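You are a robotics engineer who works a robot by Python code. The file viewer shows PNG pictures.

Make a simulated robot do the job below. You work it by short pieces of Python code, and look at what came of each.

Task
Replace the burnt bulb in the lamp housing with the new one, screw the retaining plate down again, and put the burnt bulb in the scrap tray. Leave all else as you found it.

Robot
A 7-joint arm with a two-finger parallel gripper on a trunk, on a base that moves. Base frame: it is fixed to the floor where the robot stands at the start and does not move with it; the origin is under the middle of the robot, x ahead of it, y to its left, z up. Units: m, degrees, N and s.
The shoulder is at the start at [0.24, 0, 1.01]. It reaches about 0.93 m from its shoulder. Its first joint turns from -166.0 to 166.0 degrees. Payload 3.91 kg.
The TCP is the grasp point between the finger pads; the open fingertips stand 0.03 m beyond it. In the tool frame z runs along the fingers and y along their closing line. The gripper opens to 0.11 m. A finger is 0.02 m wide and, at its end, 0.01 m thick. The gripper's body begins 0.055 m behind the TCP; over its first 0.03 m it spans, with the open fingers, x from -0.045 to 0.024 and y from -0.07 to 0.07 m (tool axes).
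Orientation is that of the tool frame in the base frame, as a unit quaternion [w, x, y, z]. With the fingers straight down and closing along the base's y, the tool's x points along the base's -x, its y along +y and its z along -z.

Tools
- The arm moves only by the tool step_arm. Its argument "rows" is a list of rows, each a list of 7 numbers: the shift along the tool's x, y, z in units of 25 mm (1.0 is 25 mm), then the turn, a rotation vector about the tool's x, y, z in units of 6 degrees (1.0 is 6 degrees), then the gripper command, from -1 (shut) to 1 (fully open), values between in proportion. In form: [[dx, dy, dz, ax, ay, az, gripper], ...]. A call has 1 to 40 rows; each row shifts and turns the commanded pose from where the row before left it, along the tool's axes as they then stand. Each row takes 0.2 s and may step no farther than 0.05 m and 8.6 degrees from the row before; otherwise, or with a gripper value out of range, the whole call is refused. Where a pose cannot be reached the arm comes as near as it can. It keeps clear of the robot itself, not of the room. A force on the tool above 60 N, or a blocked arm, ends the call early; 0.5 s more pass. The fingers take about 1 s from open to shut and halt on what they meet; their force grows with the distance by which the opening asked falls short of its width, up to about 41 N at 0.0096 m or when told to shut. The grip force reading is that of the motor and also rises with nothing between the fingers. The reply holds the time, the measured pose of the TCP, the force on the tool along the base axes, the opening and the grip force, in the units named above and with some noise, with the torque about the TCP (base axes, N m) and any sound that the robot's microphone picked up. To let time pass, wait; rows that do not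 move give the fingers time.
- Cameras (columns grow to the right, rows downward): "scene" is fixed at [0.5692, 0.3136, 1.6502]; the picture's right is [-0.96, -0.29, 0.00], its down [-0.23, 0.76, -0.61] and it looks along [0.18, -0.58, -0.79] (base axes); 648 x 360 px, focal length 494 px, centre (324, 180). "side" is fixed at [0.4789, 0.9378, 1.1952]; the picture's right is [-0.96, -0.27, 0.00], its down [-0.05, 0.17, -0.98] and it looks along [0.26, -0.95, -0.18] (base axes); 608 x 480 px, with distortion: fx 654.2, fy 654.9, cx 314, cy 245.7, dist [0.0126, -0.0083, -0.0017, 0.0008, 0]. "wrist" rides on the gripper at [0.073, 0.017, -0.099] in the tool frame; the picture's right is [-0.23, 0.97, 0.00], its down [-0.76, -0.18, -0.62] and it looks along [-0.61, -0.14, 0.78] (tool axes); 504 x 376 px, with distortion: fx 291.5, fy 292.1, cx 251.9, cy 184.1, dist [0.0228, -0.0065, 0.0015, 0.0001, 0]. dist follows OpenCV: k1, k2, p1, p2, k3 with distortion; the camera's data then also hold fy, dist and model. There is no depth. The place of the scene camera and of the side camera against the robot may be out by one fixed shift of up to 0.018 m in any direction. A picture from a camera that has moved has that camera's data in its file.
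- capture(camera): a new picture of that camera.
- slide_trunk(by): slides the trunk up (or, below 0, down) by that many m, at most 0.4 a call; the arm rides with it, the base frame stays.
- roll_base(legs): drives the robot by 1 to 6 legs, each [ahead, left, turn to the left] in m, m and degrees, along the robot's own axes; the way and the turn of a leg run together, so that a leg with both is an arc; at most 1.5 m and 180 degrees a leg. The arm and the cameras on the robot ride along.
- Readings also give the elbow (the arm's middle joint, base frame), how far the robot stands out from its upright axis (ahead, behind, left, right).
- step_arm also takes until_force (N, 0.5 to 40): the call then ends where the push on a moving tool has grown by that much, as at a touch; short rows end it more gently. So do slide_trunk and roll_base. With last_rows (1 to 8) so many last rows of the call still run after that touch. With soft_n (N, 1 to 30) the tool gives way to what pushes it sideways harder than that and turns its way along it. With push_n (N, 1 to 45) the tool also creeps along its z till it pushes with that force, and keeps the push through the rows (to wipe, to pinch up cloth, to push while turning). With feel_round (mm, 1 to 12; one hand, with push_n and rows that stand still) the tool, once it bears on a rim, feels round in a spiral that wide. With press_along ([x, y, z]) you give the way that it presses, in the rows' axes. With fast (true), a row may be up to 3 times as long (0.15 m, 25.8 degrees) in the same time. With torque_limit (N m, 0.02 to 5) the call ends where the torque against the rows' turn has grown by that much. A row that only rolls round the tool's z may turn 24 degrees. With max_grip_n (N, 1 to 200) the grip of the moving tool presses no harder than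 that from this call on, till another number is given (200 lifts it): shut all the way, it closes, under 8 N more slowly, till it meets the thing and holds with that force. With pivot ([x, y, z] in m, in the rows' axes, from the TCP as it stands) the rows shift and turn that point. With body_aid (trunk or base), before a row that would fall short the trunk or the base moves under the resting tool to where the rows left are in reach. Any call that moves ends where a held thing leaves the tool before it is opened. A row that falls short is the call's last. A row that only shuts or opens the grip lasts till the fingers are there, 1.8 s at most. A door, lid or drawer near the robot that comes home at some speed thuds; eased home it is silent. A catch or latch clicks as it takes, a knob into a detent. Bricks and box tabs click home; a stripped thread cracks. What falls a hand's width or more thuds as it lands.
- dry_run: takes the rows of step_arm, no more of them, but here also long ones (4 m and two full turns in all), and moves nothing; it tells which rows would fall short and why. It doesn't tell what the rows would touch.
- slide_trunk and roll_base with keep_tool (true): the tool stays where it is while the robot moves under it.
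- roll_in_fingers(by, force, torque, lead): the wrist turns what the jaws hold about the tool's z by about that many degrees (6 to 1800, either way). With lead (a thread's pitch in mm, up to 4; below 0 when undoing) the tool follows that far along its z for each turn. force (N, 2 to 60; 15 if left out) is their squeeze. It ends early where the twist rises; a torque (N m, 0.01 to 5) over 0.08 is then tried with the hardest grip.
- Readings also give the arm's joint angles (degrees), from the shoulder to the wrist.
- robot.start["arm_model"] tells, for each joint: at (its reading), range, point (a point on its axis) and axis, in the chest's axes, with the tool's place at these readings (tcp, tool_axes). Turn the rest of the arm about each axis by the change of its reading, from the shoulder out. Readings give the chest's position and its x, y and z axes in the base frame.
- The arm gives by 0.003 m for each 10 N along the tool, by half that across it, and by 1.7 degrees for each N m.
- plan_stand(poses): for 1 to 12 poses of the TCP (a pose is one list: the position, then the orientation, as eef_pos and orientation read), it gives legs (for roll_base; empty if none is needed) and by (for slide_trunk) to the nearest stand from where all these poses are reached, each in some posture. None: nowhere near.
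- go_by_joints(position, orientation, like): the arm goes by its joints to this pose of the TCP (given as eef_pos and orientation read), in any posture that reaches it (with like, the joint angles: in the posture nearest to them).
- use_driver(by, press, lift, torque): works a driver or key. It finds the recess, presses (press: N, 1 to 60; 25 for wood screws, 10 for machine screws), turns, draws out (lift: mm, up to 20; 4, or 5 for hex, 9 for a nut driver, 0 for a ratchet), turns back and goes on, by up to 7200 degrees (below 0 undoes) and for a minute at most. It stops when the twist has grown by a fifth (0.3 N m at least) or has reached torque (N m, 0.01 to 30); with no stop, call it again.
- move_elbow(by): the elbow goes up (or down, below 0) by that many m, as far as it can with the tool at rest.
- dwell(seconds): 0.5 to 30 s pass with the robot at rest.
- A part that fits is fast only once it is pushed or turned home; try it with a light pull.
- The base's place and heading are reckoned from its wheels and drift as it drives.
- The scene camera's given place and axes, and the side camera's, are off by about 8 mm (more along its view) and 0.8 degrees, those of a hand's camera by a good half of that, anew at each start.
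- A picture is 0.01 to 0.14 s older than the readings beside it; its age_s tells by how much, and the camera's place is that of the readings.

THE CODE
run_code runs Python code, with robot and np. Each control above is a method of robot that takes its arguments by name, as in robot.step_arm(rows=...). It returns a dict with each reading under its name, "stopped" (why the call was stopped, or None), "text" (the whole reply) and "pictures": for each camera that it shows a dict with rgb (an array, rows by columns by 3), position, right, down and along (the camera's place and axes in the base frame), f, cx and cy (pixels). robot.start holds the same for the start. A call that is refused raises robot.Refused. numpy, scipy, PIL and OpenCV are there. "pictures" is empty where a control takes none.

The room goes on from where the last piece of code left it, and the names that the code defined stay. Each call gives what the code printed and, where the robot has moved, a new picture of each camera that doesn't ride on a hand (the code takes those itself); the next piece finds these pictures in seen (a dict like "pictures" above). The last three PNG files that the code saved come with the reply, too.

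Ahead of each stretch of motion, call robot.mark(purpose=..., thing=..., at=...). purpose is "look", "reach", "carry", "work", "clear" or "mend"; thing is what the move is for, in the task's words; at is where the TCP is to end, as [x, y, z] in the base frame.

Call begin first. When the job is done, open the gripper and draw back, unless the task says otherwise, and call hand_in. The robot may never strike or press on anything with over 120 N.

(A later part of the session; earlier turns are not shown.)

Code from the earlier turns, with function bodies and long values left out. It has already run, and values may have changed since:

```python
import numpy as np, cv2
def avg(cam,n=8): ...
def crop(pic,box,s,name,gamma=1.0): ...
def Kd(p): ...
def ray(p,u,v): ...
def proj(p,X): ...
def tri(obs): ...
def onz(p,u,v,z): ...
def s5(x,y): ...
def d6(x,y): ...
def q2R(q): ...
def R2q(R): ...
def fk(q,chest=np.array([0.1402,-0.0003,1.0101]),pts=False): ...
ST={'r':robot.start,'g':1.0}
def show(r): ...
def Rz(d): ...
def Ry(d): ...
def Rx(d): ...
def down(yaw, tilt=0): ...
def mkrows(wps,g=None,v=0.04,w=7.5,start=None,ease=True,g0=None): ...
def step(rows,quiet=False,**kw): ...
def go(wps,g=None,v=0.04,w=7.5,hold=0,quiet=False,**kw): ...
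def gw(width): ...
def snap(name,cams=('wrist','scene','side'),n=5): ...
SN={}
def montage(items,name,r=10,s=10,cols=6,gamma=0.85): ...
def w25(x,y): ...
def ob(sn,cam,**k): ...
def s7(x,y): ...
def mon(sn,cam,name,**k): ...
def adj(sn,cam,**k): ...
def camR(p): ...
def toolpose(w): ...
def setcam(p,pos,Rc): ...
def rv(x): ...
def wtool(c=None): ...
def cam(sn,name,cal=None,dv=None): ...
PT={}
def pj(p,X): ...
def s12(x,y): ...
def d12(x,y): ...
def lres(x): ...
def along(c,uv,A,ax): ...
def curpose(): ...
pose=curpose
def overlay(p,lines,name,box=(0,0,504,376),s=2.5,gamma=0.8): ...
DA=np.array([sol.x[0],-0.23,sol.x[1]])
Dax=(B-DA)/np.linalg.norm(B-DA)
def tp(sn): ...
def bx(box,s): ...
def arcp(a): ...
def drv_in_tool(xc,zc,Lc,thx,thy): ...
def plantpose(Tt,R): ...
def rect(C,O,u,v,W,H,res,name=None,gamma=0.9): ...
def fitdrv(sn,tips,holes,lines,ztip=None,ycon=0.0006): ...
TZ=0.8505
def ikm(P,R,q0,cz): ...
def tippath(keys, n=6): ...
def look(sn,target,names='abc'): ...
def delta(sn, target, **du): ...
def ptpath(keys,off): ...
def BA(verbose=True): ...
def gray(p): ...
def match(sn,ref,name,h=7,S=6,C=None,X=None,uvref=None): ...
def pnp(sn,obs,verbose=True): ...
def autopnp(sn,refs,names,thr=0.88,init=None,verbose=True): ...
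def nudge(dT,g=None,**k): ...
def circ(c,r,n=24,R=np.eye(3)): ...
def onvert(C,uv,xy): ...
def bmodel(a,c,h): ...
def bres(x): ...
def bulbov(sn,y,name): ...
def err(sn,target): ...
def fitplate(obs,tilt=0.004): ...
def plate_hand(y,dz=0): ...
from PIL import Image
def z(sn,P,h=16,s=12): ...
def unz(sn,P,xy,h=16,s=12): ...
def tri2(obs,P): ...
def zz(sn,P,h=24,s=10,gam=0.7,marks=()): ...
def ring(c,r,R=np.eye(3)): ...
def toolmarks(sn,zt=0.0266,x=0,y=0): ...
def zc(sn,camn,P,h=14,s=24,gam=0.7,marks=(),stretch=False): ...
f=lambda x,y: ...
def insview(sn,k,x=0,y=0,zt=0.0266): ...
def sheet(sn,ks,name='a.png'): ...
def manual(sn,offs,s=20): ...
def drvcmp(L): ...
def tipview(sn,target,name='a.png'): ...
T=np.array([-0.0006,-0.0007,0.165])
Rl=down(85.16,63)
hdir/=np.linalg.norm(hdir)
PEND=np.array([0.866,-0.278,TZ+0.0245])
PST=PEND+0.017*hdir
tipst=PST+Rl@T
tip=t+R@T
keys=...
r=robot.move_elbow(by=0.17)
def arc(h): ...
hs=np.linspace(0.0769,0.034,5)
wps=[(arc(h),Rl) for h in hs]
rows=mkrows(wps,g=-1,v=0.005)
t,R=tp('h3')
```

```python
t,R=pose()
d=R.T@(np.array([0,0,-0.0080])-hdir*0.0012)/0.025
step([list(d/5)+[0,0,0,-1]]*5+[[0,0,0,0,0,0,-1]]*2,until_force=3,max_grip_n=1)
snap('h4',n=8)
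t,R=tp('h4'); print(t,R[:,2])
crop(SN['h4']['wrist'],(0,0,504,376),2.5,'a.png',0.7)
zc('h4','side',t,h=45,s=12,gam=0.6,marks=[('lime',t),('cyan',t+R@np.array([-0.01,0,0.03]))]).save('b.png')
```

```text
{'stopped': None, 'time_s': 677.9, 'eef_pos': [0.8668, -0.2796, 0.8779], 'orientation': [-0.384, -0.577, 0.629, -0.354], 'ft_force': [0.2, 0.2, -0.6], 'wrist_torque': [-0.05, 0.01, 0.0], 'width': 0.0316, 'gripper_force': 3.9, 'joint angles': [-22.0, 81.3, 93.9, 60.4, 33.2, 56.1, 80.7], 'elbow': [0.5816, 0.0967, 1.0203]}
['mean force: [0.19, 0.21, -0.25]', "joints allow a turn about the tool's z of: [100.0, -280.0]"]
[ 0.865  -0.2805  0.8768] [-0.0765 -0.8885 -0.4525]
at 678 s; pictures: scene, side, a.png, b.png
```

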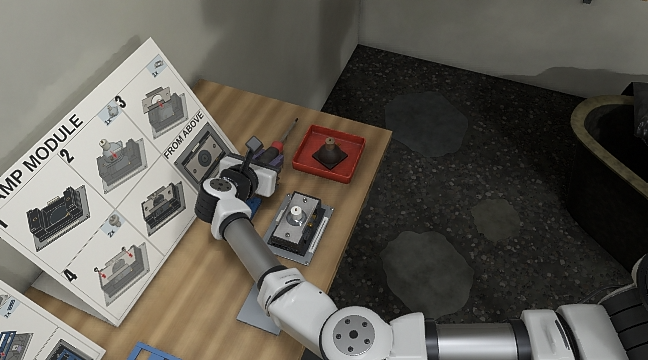

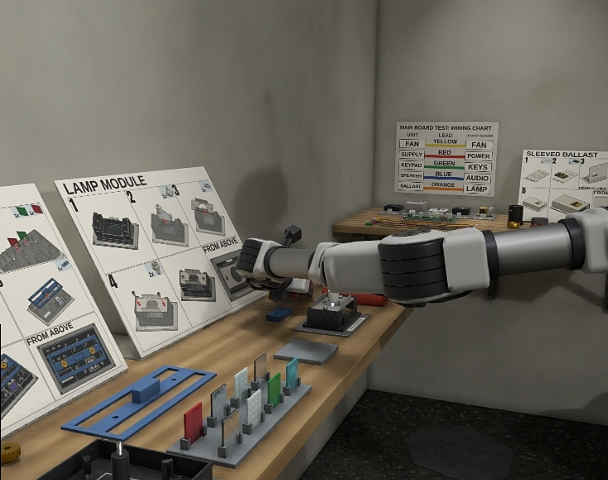

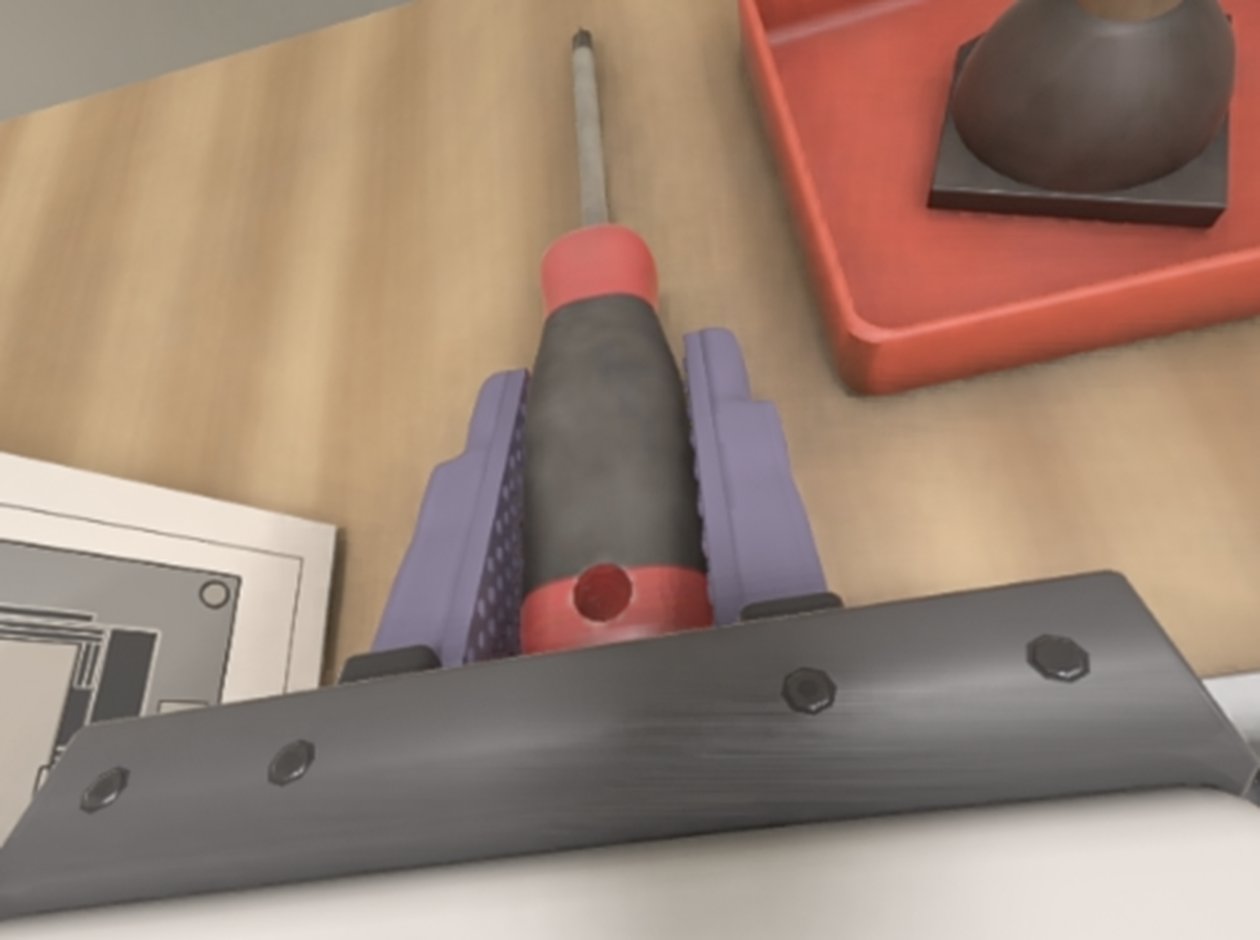

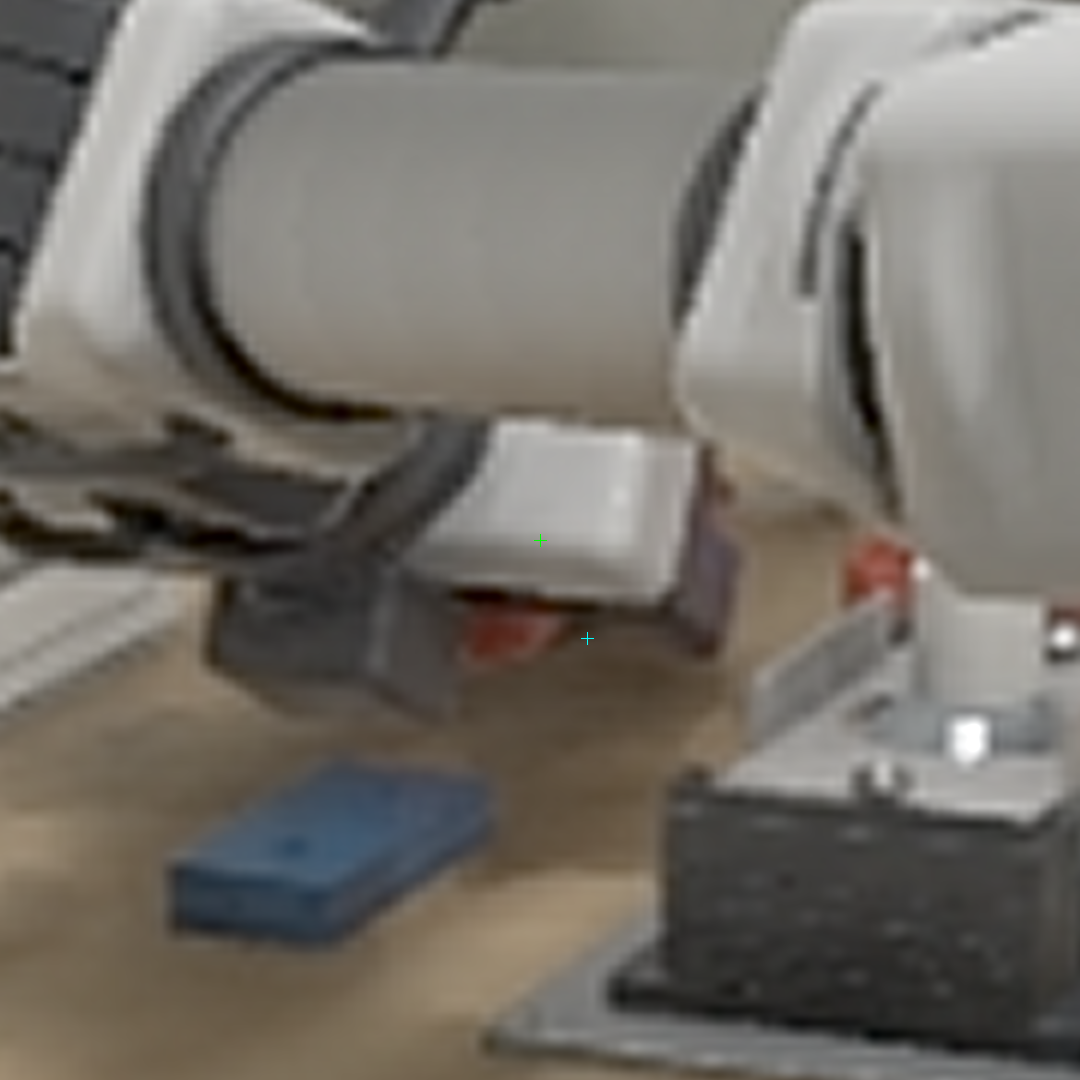

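```python
t,R=pose()
d=R.T@(np.array([0,0,-0.0045])-hdir*0.0005)/0.025
step([list(d/4)+[0,0,0,-1]]*4,until_force=2.5)
robot.mark(purpose="clear",thing="screwdriver",at=list(np.round(pose()[0]+[0,0,0.06],4)))
step([[0,0,0,0,0,0,gw(0.0365)],[0,0,0,0,0,0,gw(0.0365)],[0,0,0,0,0,0,gw(0.0365)]])
print([l for l in ST['r']['text'].split('\n') if 'sound' in l.lower() or 'heard' in l.lower()])
snap('h5',n=8)
t,R=tp('h5'); print(t,R[:,2])
crop(SN['h5']['wrist'],(0,0,504,376),2.5,'a.png',0.7)
zc('h5','side',t,h=45,s=12,gam=0.6,marks=[('lime',t),('cyan',t+R@np.array([-0.01,0,0.03]))]).save('b.png')
```

```text
{'stopped': None, 'time_s': 679.0, 'eef_pos': [0.866, -0.2786, 0.8732], 'orientation': [-0.386, -0.576, 0.628, -0.354], 'ft_force': [1.0, 0.3, 1.0], 'wrist_torque': [-0.06, 0.05, -0.04], 'width': 0.0316, 'gripper_force': 3.9, 'joint angles': [-22.0, 80.8, 93.9, 60.2, 33.3, 56.2, 81.1], 'elbow': [0.5789, 0.099, 1.0199]}
["joints allow a turn about the tool's z of: [100.0, -280.0]"]
{'stopped': None, 'time_s': 680.2, 'eef_pos': [0.866, -0.2782, 0.8731], 'orientation': [-0.386, -0.576, 0.627, -0.355], 'ft_force': [-0.7, 0.1, 4.4], 'wrist_torque': [-0.08, 0.04, 0.06], 'width': 0.0368, 'gripper_force': 0.1, 'joint angles': [-22.1, 80.7, 93.8, 60.1, 33.2, 56.2, 81.3], 'elbow': [0.5809, 0.1001, 1.0182]}
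['mean force: [0.22, 0.32, 3.76]', "joints allow a turn about the tool's z of: [100.0, -280.0]"]
[]
[ 0.8653 -0.2789  0.8719] [-0.0762 -0.8905 -0.4486]
at 680 s; pictures: scene, side, a.png, b.png
```

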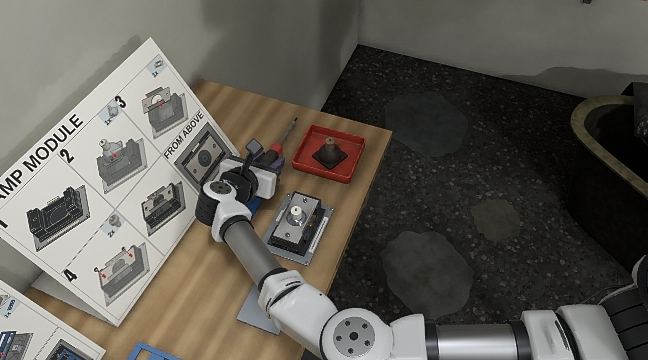

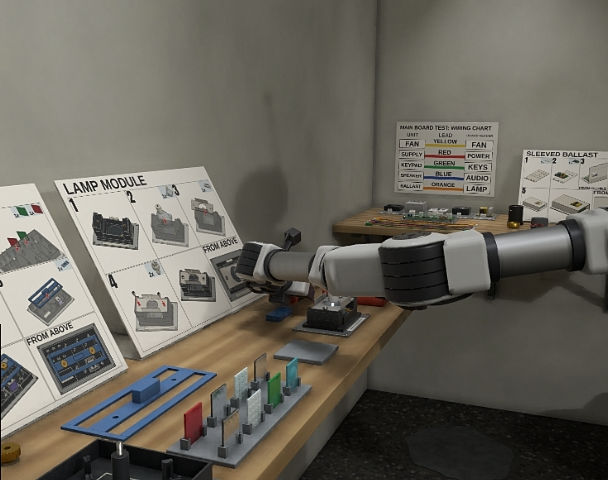

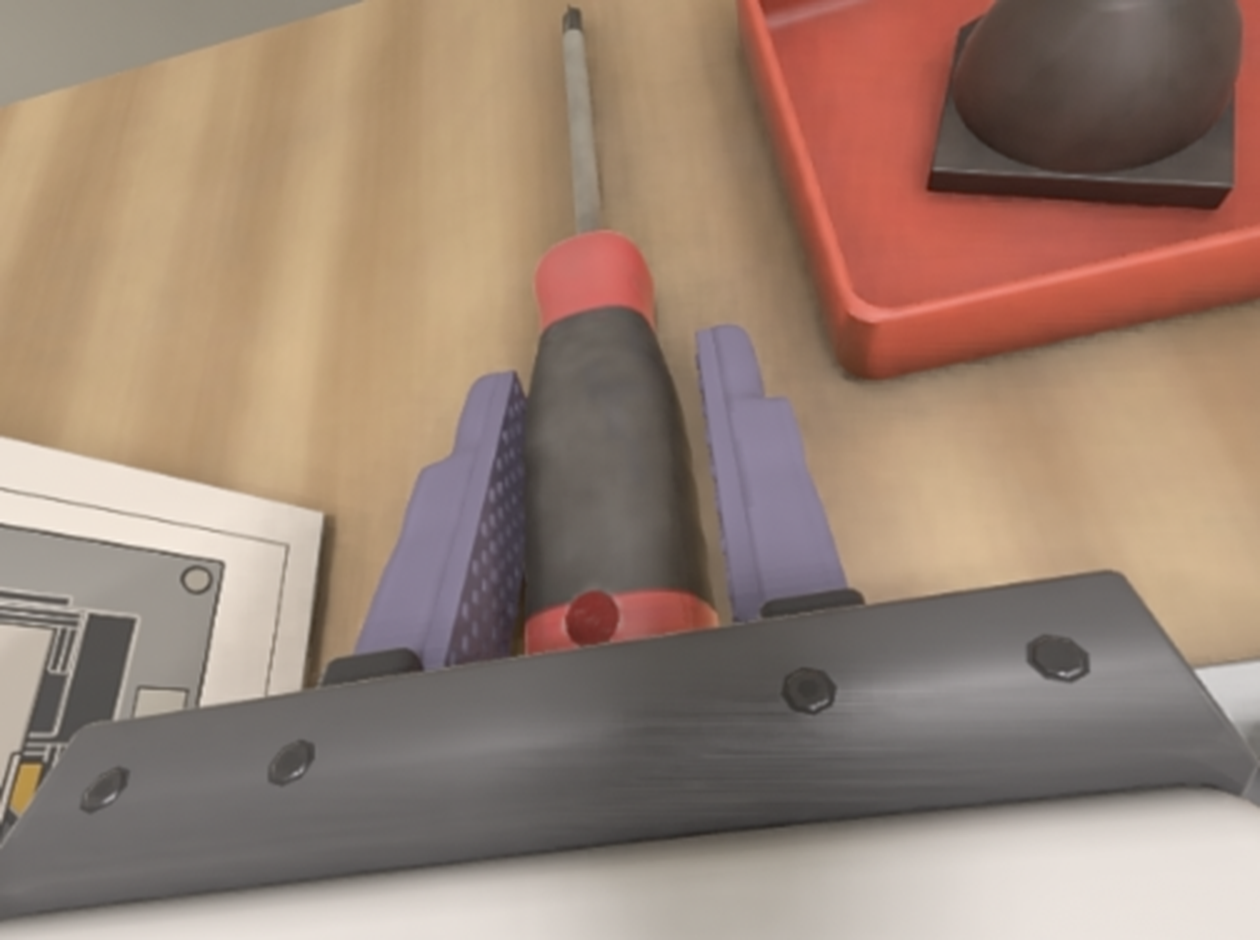

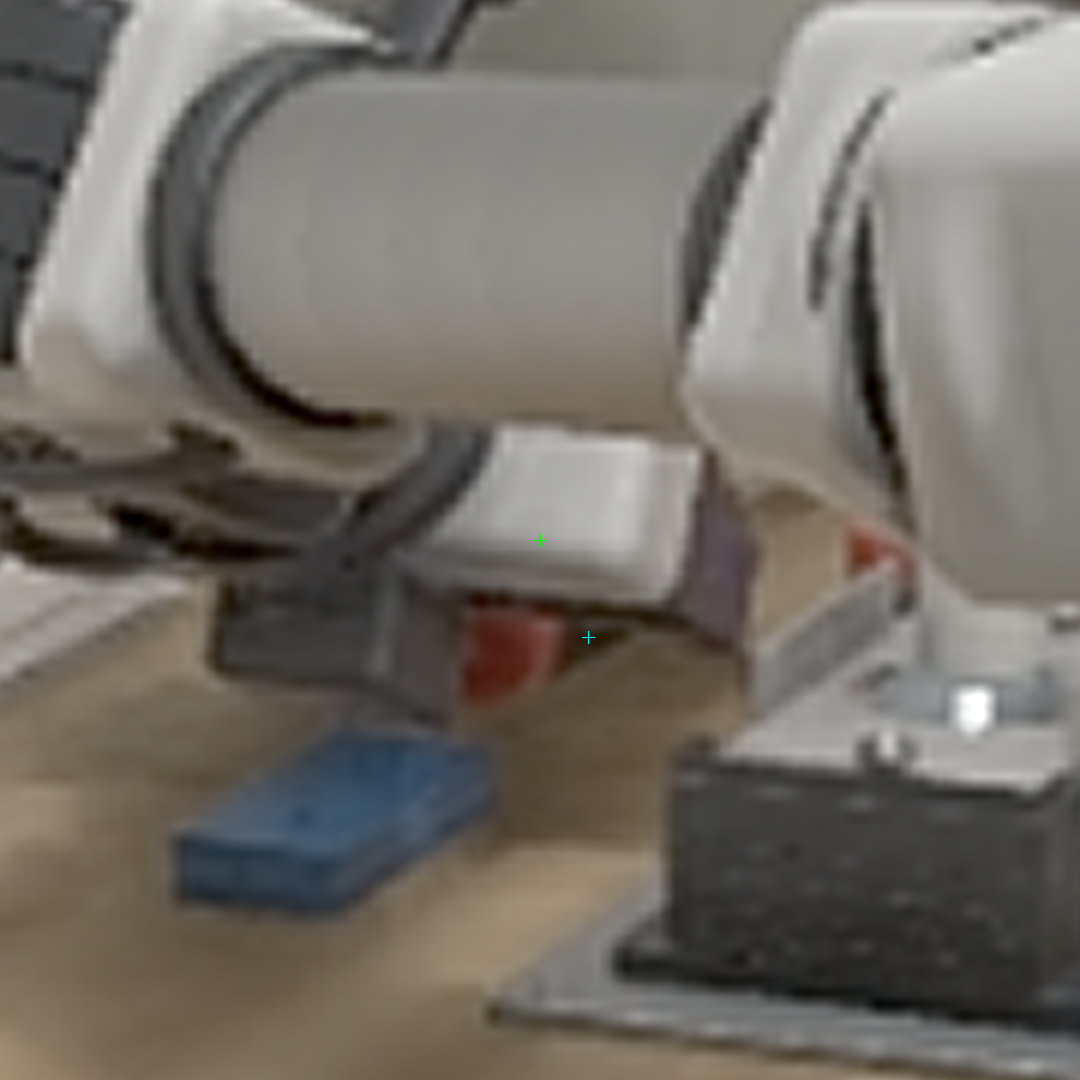

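```python
t,R=pose()
end=np.array([0.67,-0.21,1.07])
wps=[(t+[0,0,0.05],R),(np.array([0.84,-0.262,0.985]),down(87,50)),(np.array([0.76,-0.235,1.05]),down(92,24)),(end,down(100,5))]
rows=np.array(mkrows(wps,g=gw(0.08),v=0.022,w=6)); rows[:4,6]=gw(0.044)
print(len(rows),robot.dry_run(rows=rows.tolist())['text'])
robot.mark(purpose="clear",thing="screwdriver",at=list(end))
step(rows.tolist(),max_grip_n=200)
snap('z1',n=8)
crop(SN['z1']['wrist'],(0,0,504,376),2.5,'a.png',0.7)
W=Image.new('RGB',(1600,800))
for i,s_ in enumerate(['w1','z1']):
    W.paste(zc(s_,'scene',np.array([0.8,-0.22,0.86]),h=100,s=4,gam=0.8,marks=[('lime',[DA,DA+0.2*Dax])]),(800*i,0))
W.save('b.png')
W=Image.new('RGB',(1600,800))
for i,s_ in enumerate(['w1','z1']):
    W.paste(zc(s_,'side',PT['old']-[0,0,0.03],h=40,s=10,gam=0.7),(800*i,0))
W.save('c.png')
```

```text
16 every row is in reach
{'stopped': None, 'time_s': 683.8, 'eef_pos': [0.6699, -0.2095, 1.0693], 'orientation': [0.026, 0.765, -0.643, 0.034], 'ft_force': [0.1, -0.3, 1.5], 'wrist_torque': [0.01, 0.04, 0.01], 'width': 0.0799, 'gripper_force': 0.1, 'joint angles': [-32.9, 119.2, 83.2, 102.3, 59.4, 84.9, 9.0], 'elbow': [0.5177, 0.1399, 1.2585]}
["joints allow a turn about the tool's z of: [170.0, -180.0]"]
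at 684 s; pictures: scene, side, a.png, b.png, c.png
```

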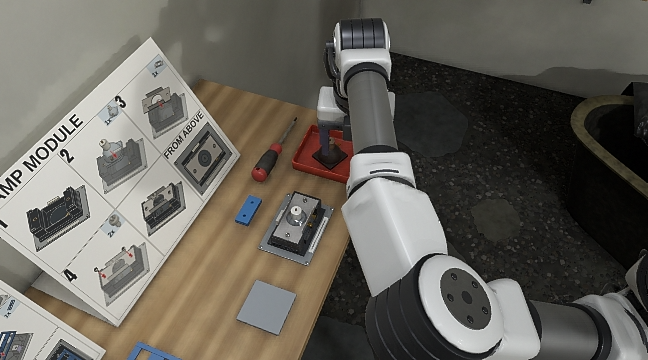

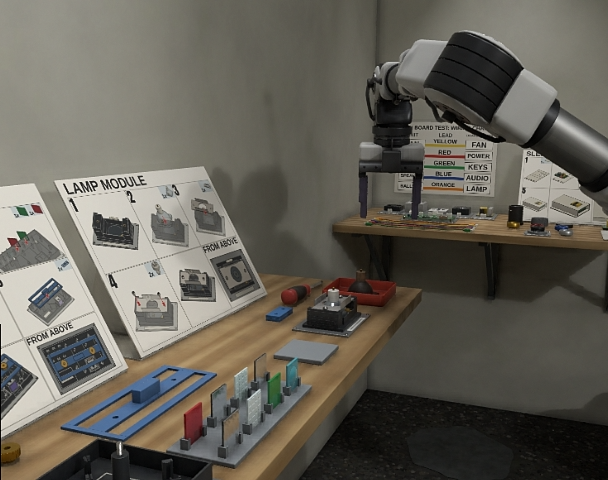

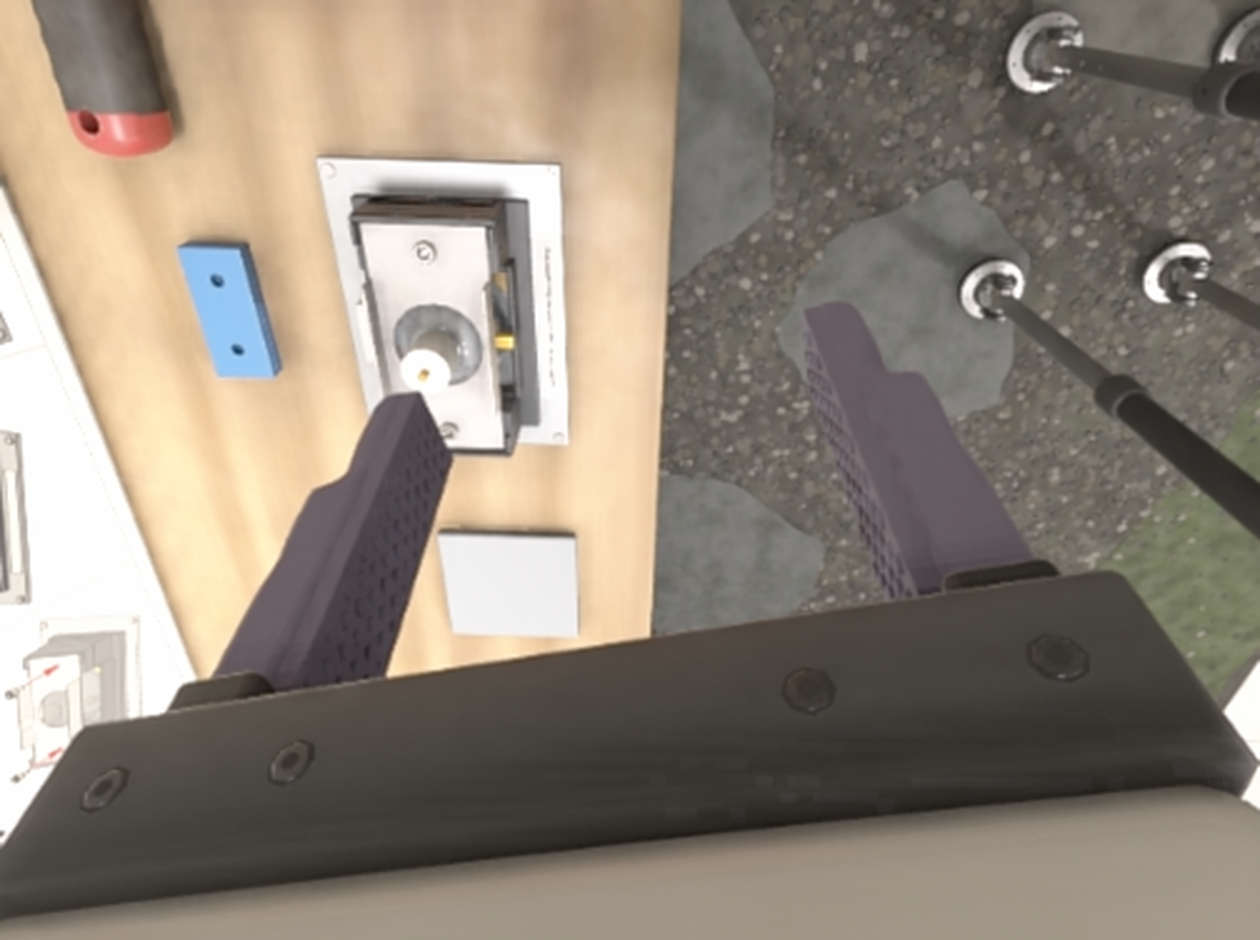

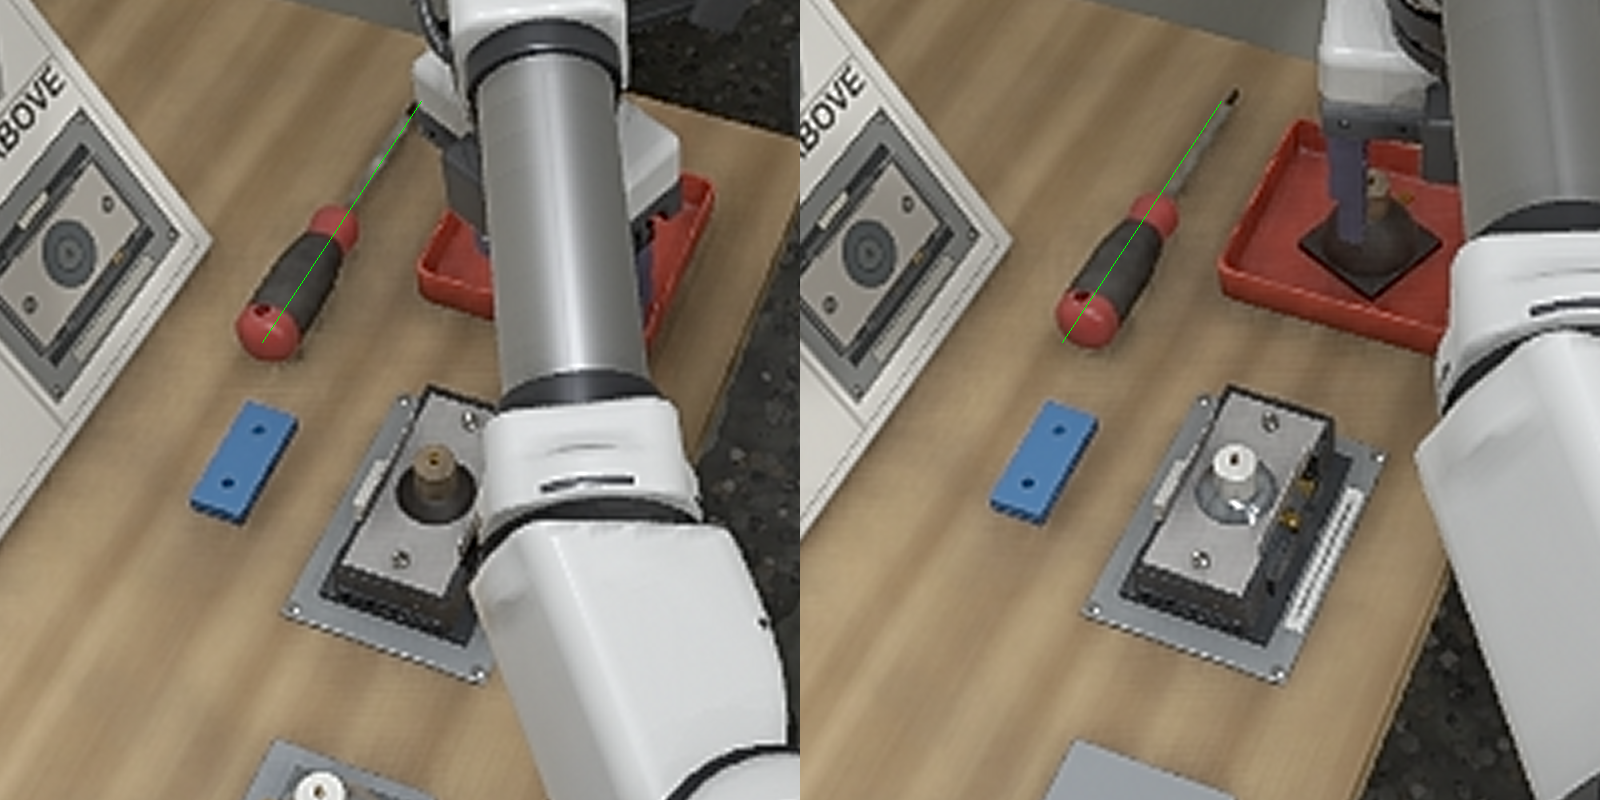

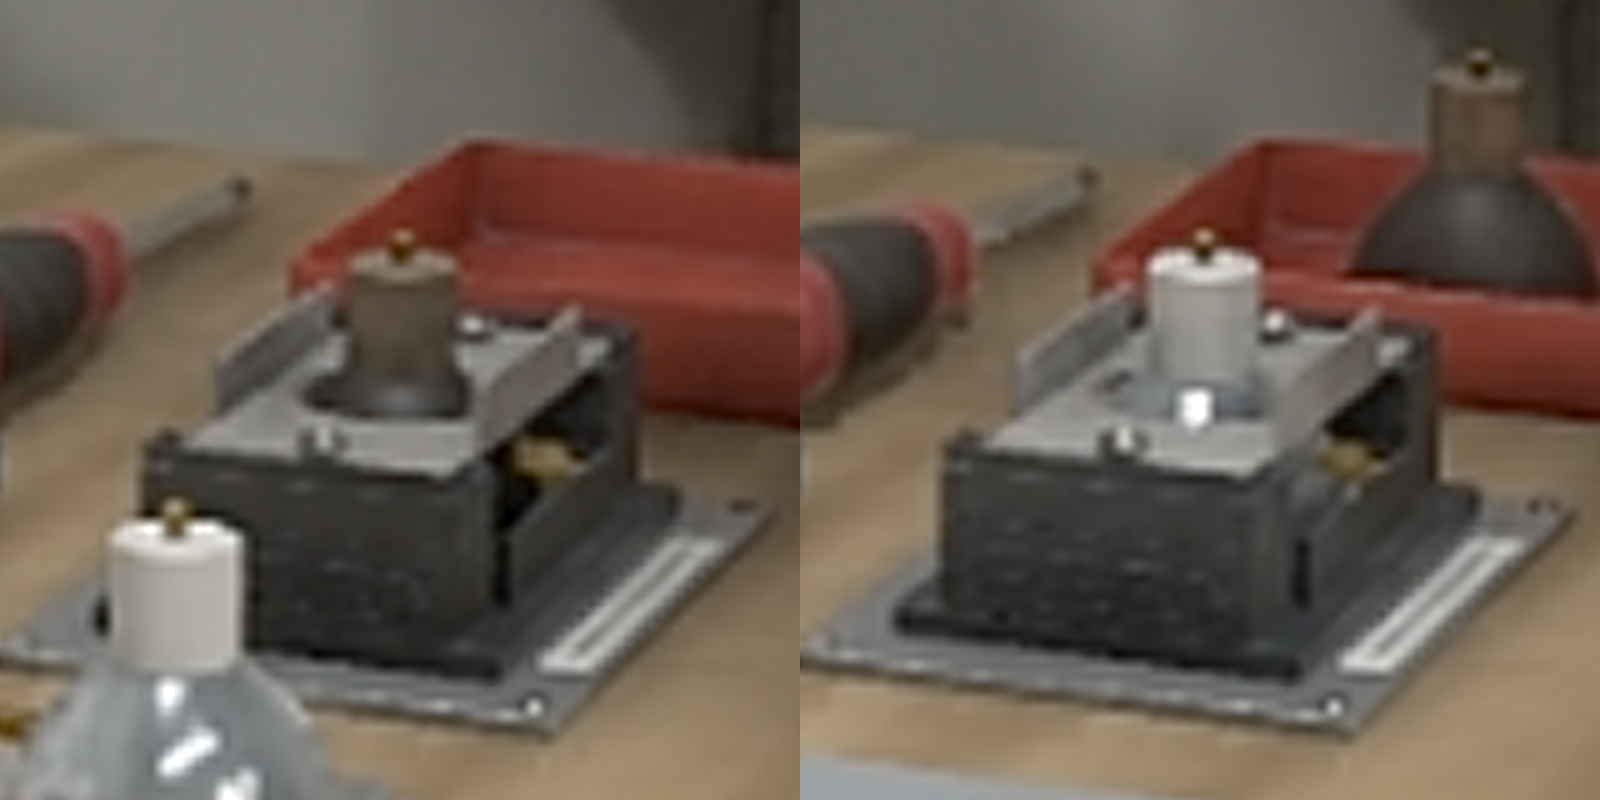

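```python
snap('z2',n=6)
def rgb(p): return np.clip(np.array(p['rgb'],float),0,255).astype('uint8')
s0=robot.start['pictures']
W=Image.new('RGB',(648*2,360+480))
W.paste(Image.fromarray(rgb(s0['scene'])),(0,0)); W.paste(Image.fromarray(rgb(SN['z2']['scene'])),(648,0))
W.paste(Image.fromarray(rgb(s0['side'])),(0,360)); W.paste(Image.fromarray(rgb(SN['z2']['side'])),(648,360))
W.save('a.png')
print(np.abs(SN['z2']['wrist']['rgb'][:70,:80]-SN['z1']['wrist']['rgb'][:70,:80]).mean())
```

```text
2.097490079365079
at 684 s; pictures: a.png
```

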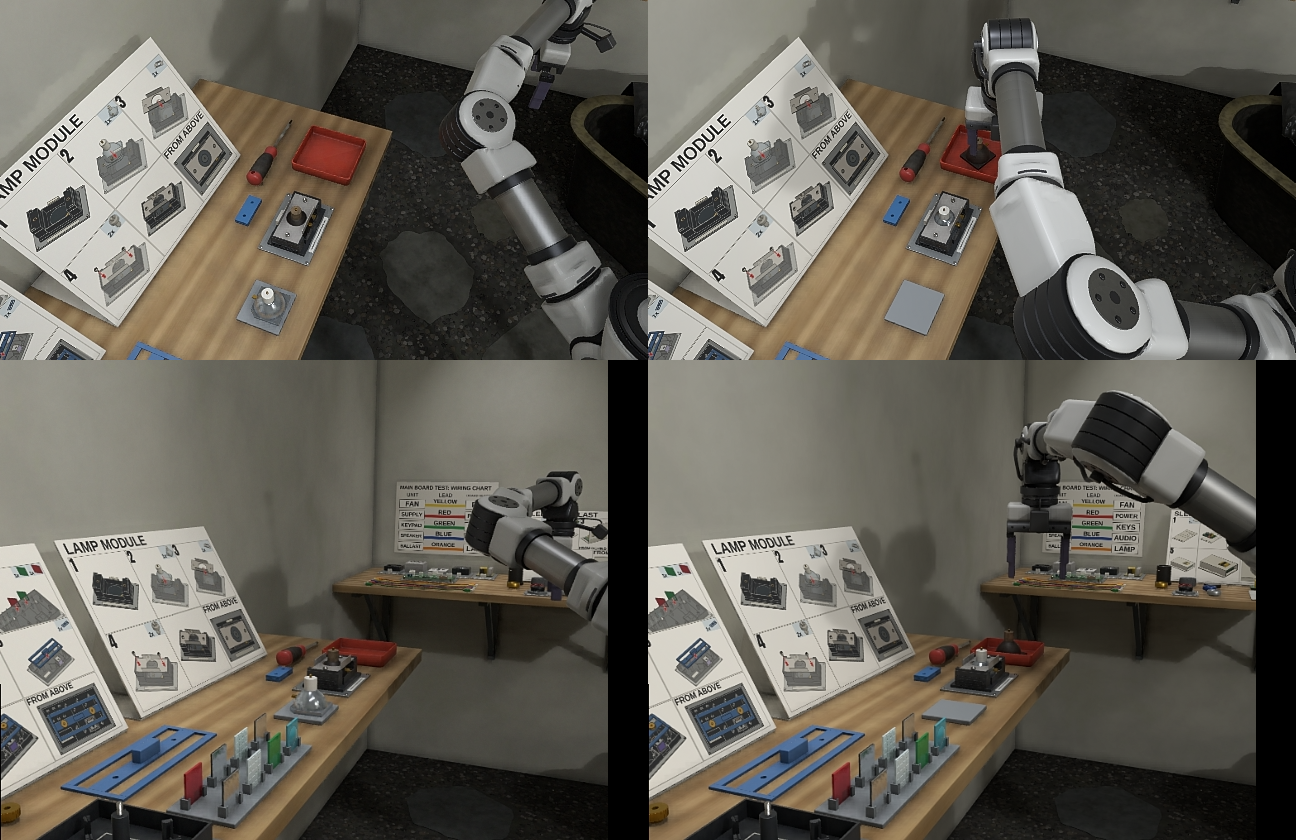

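Request:
hand_in()

```text
Handed in.
```

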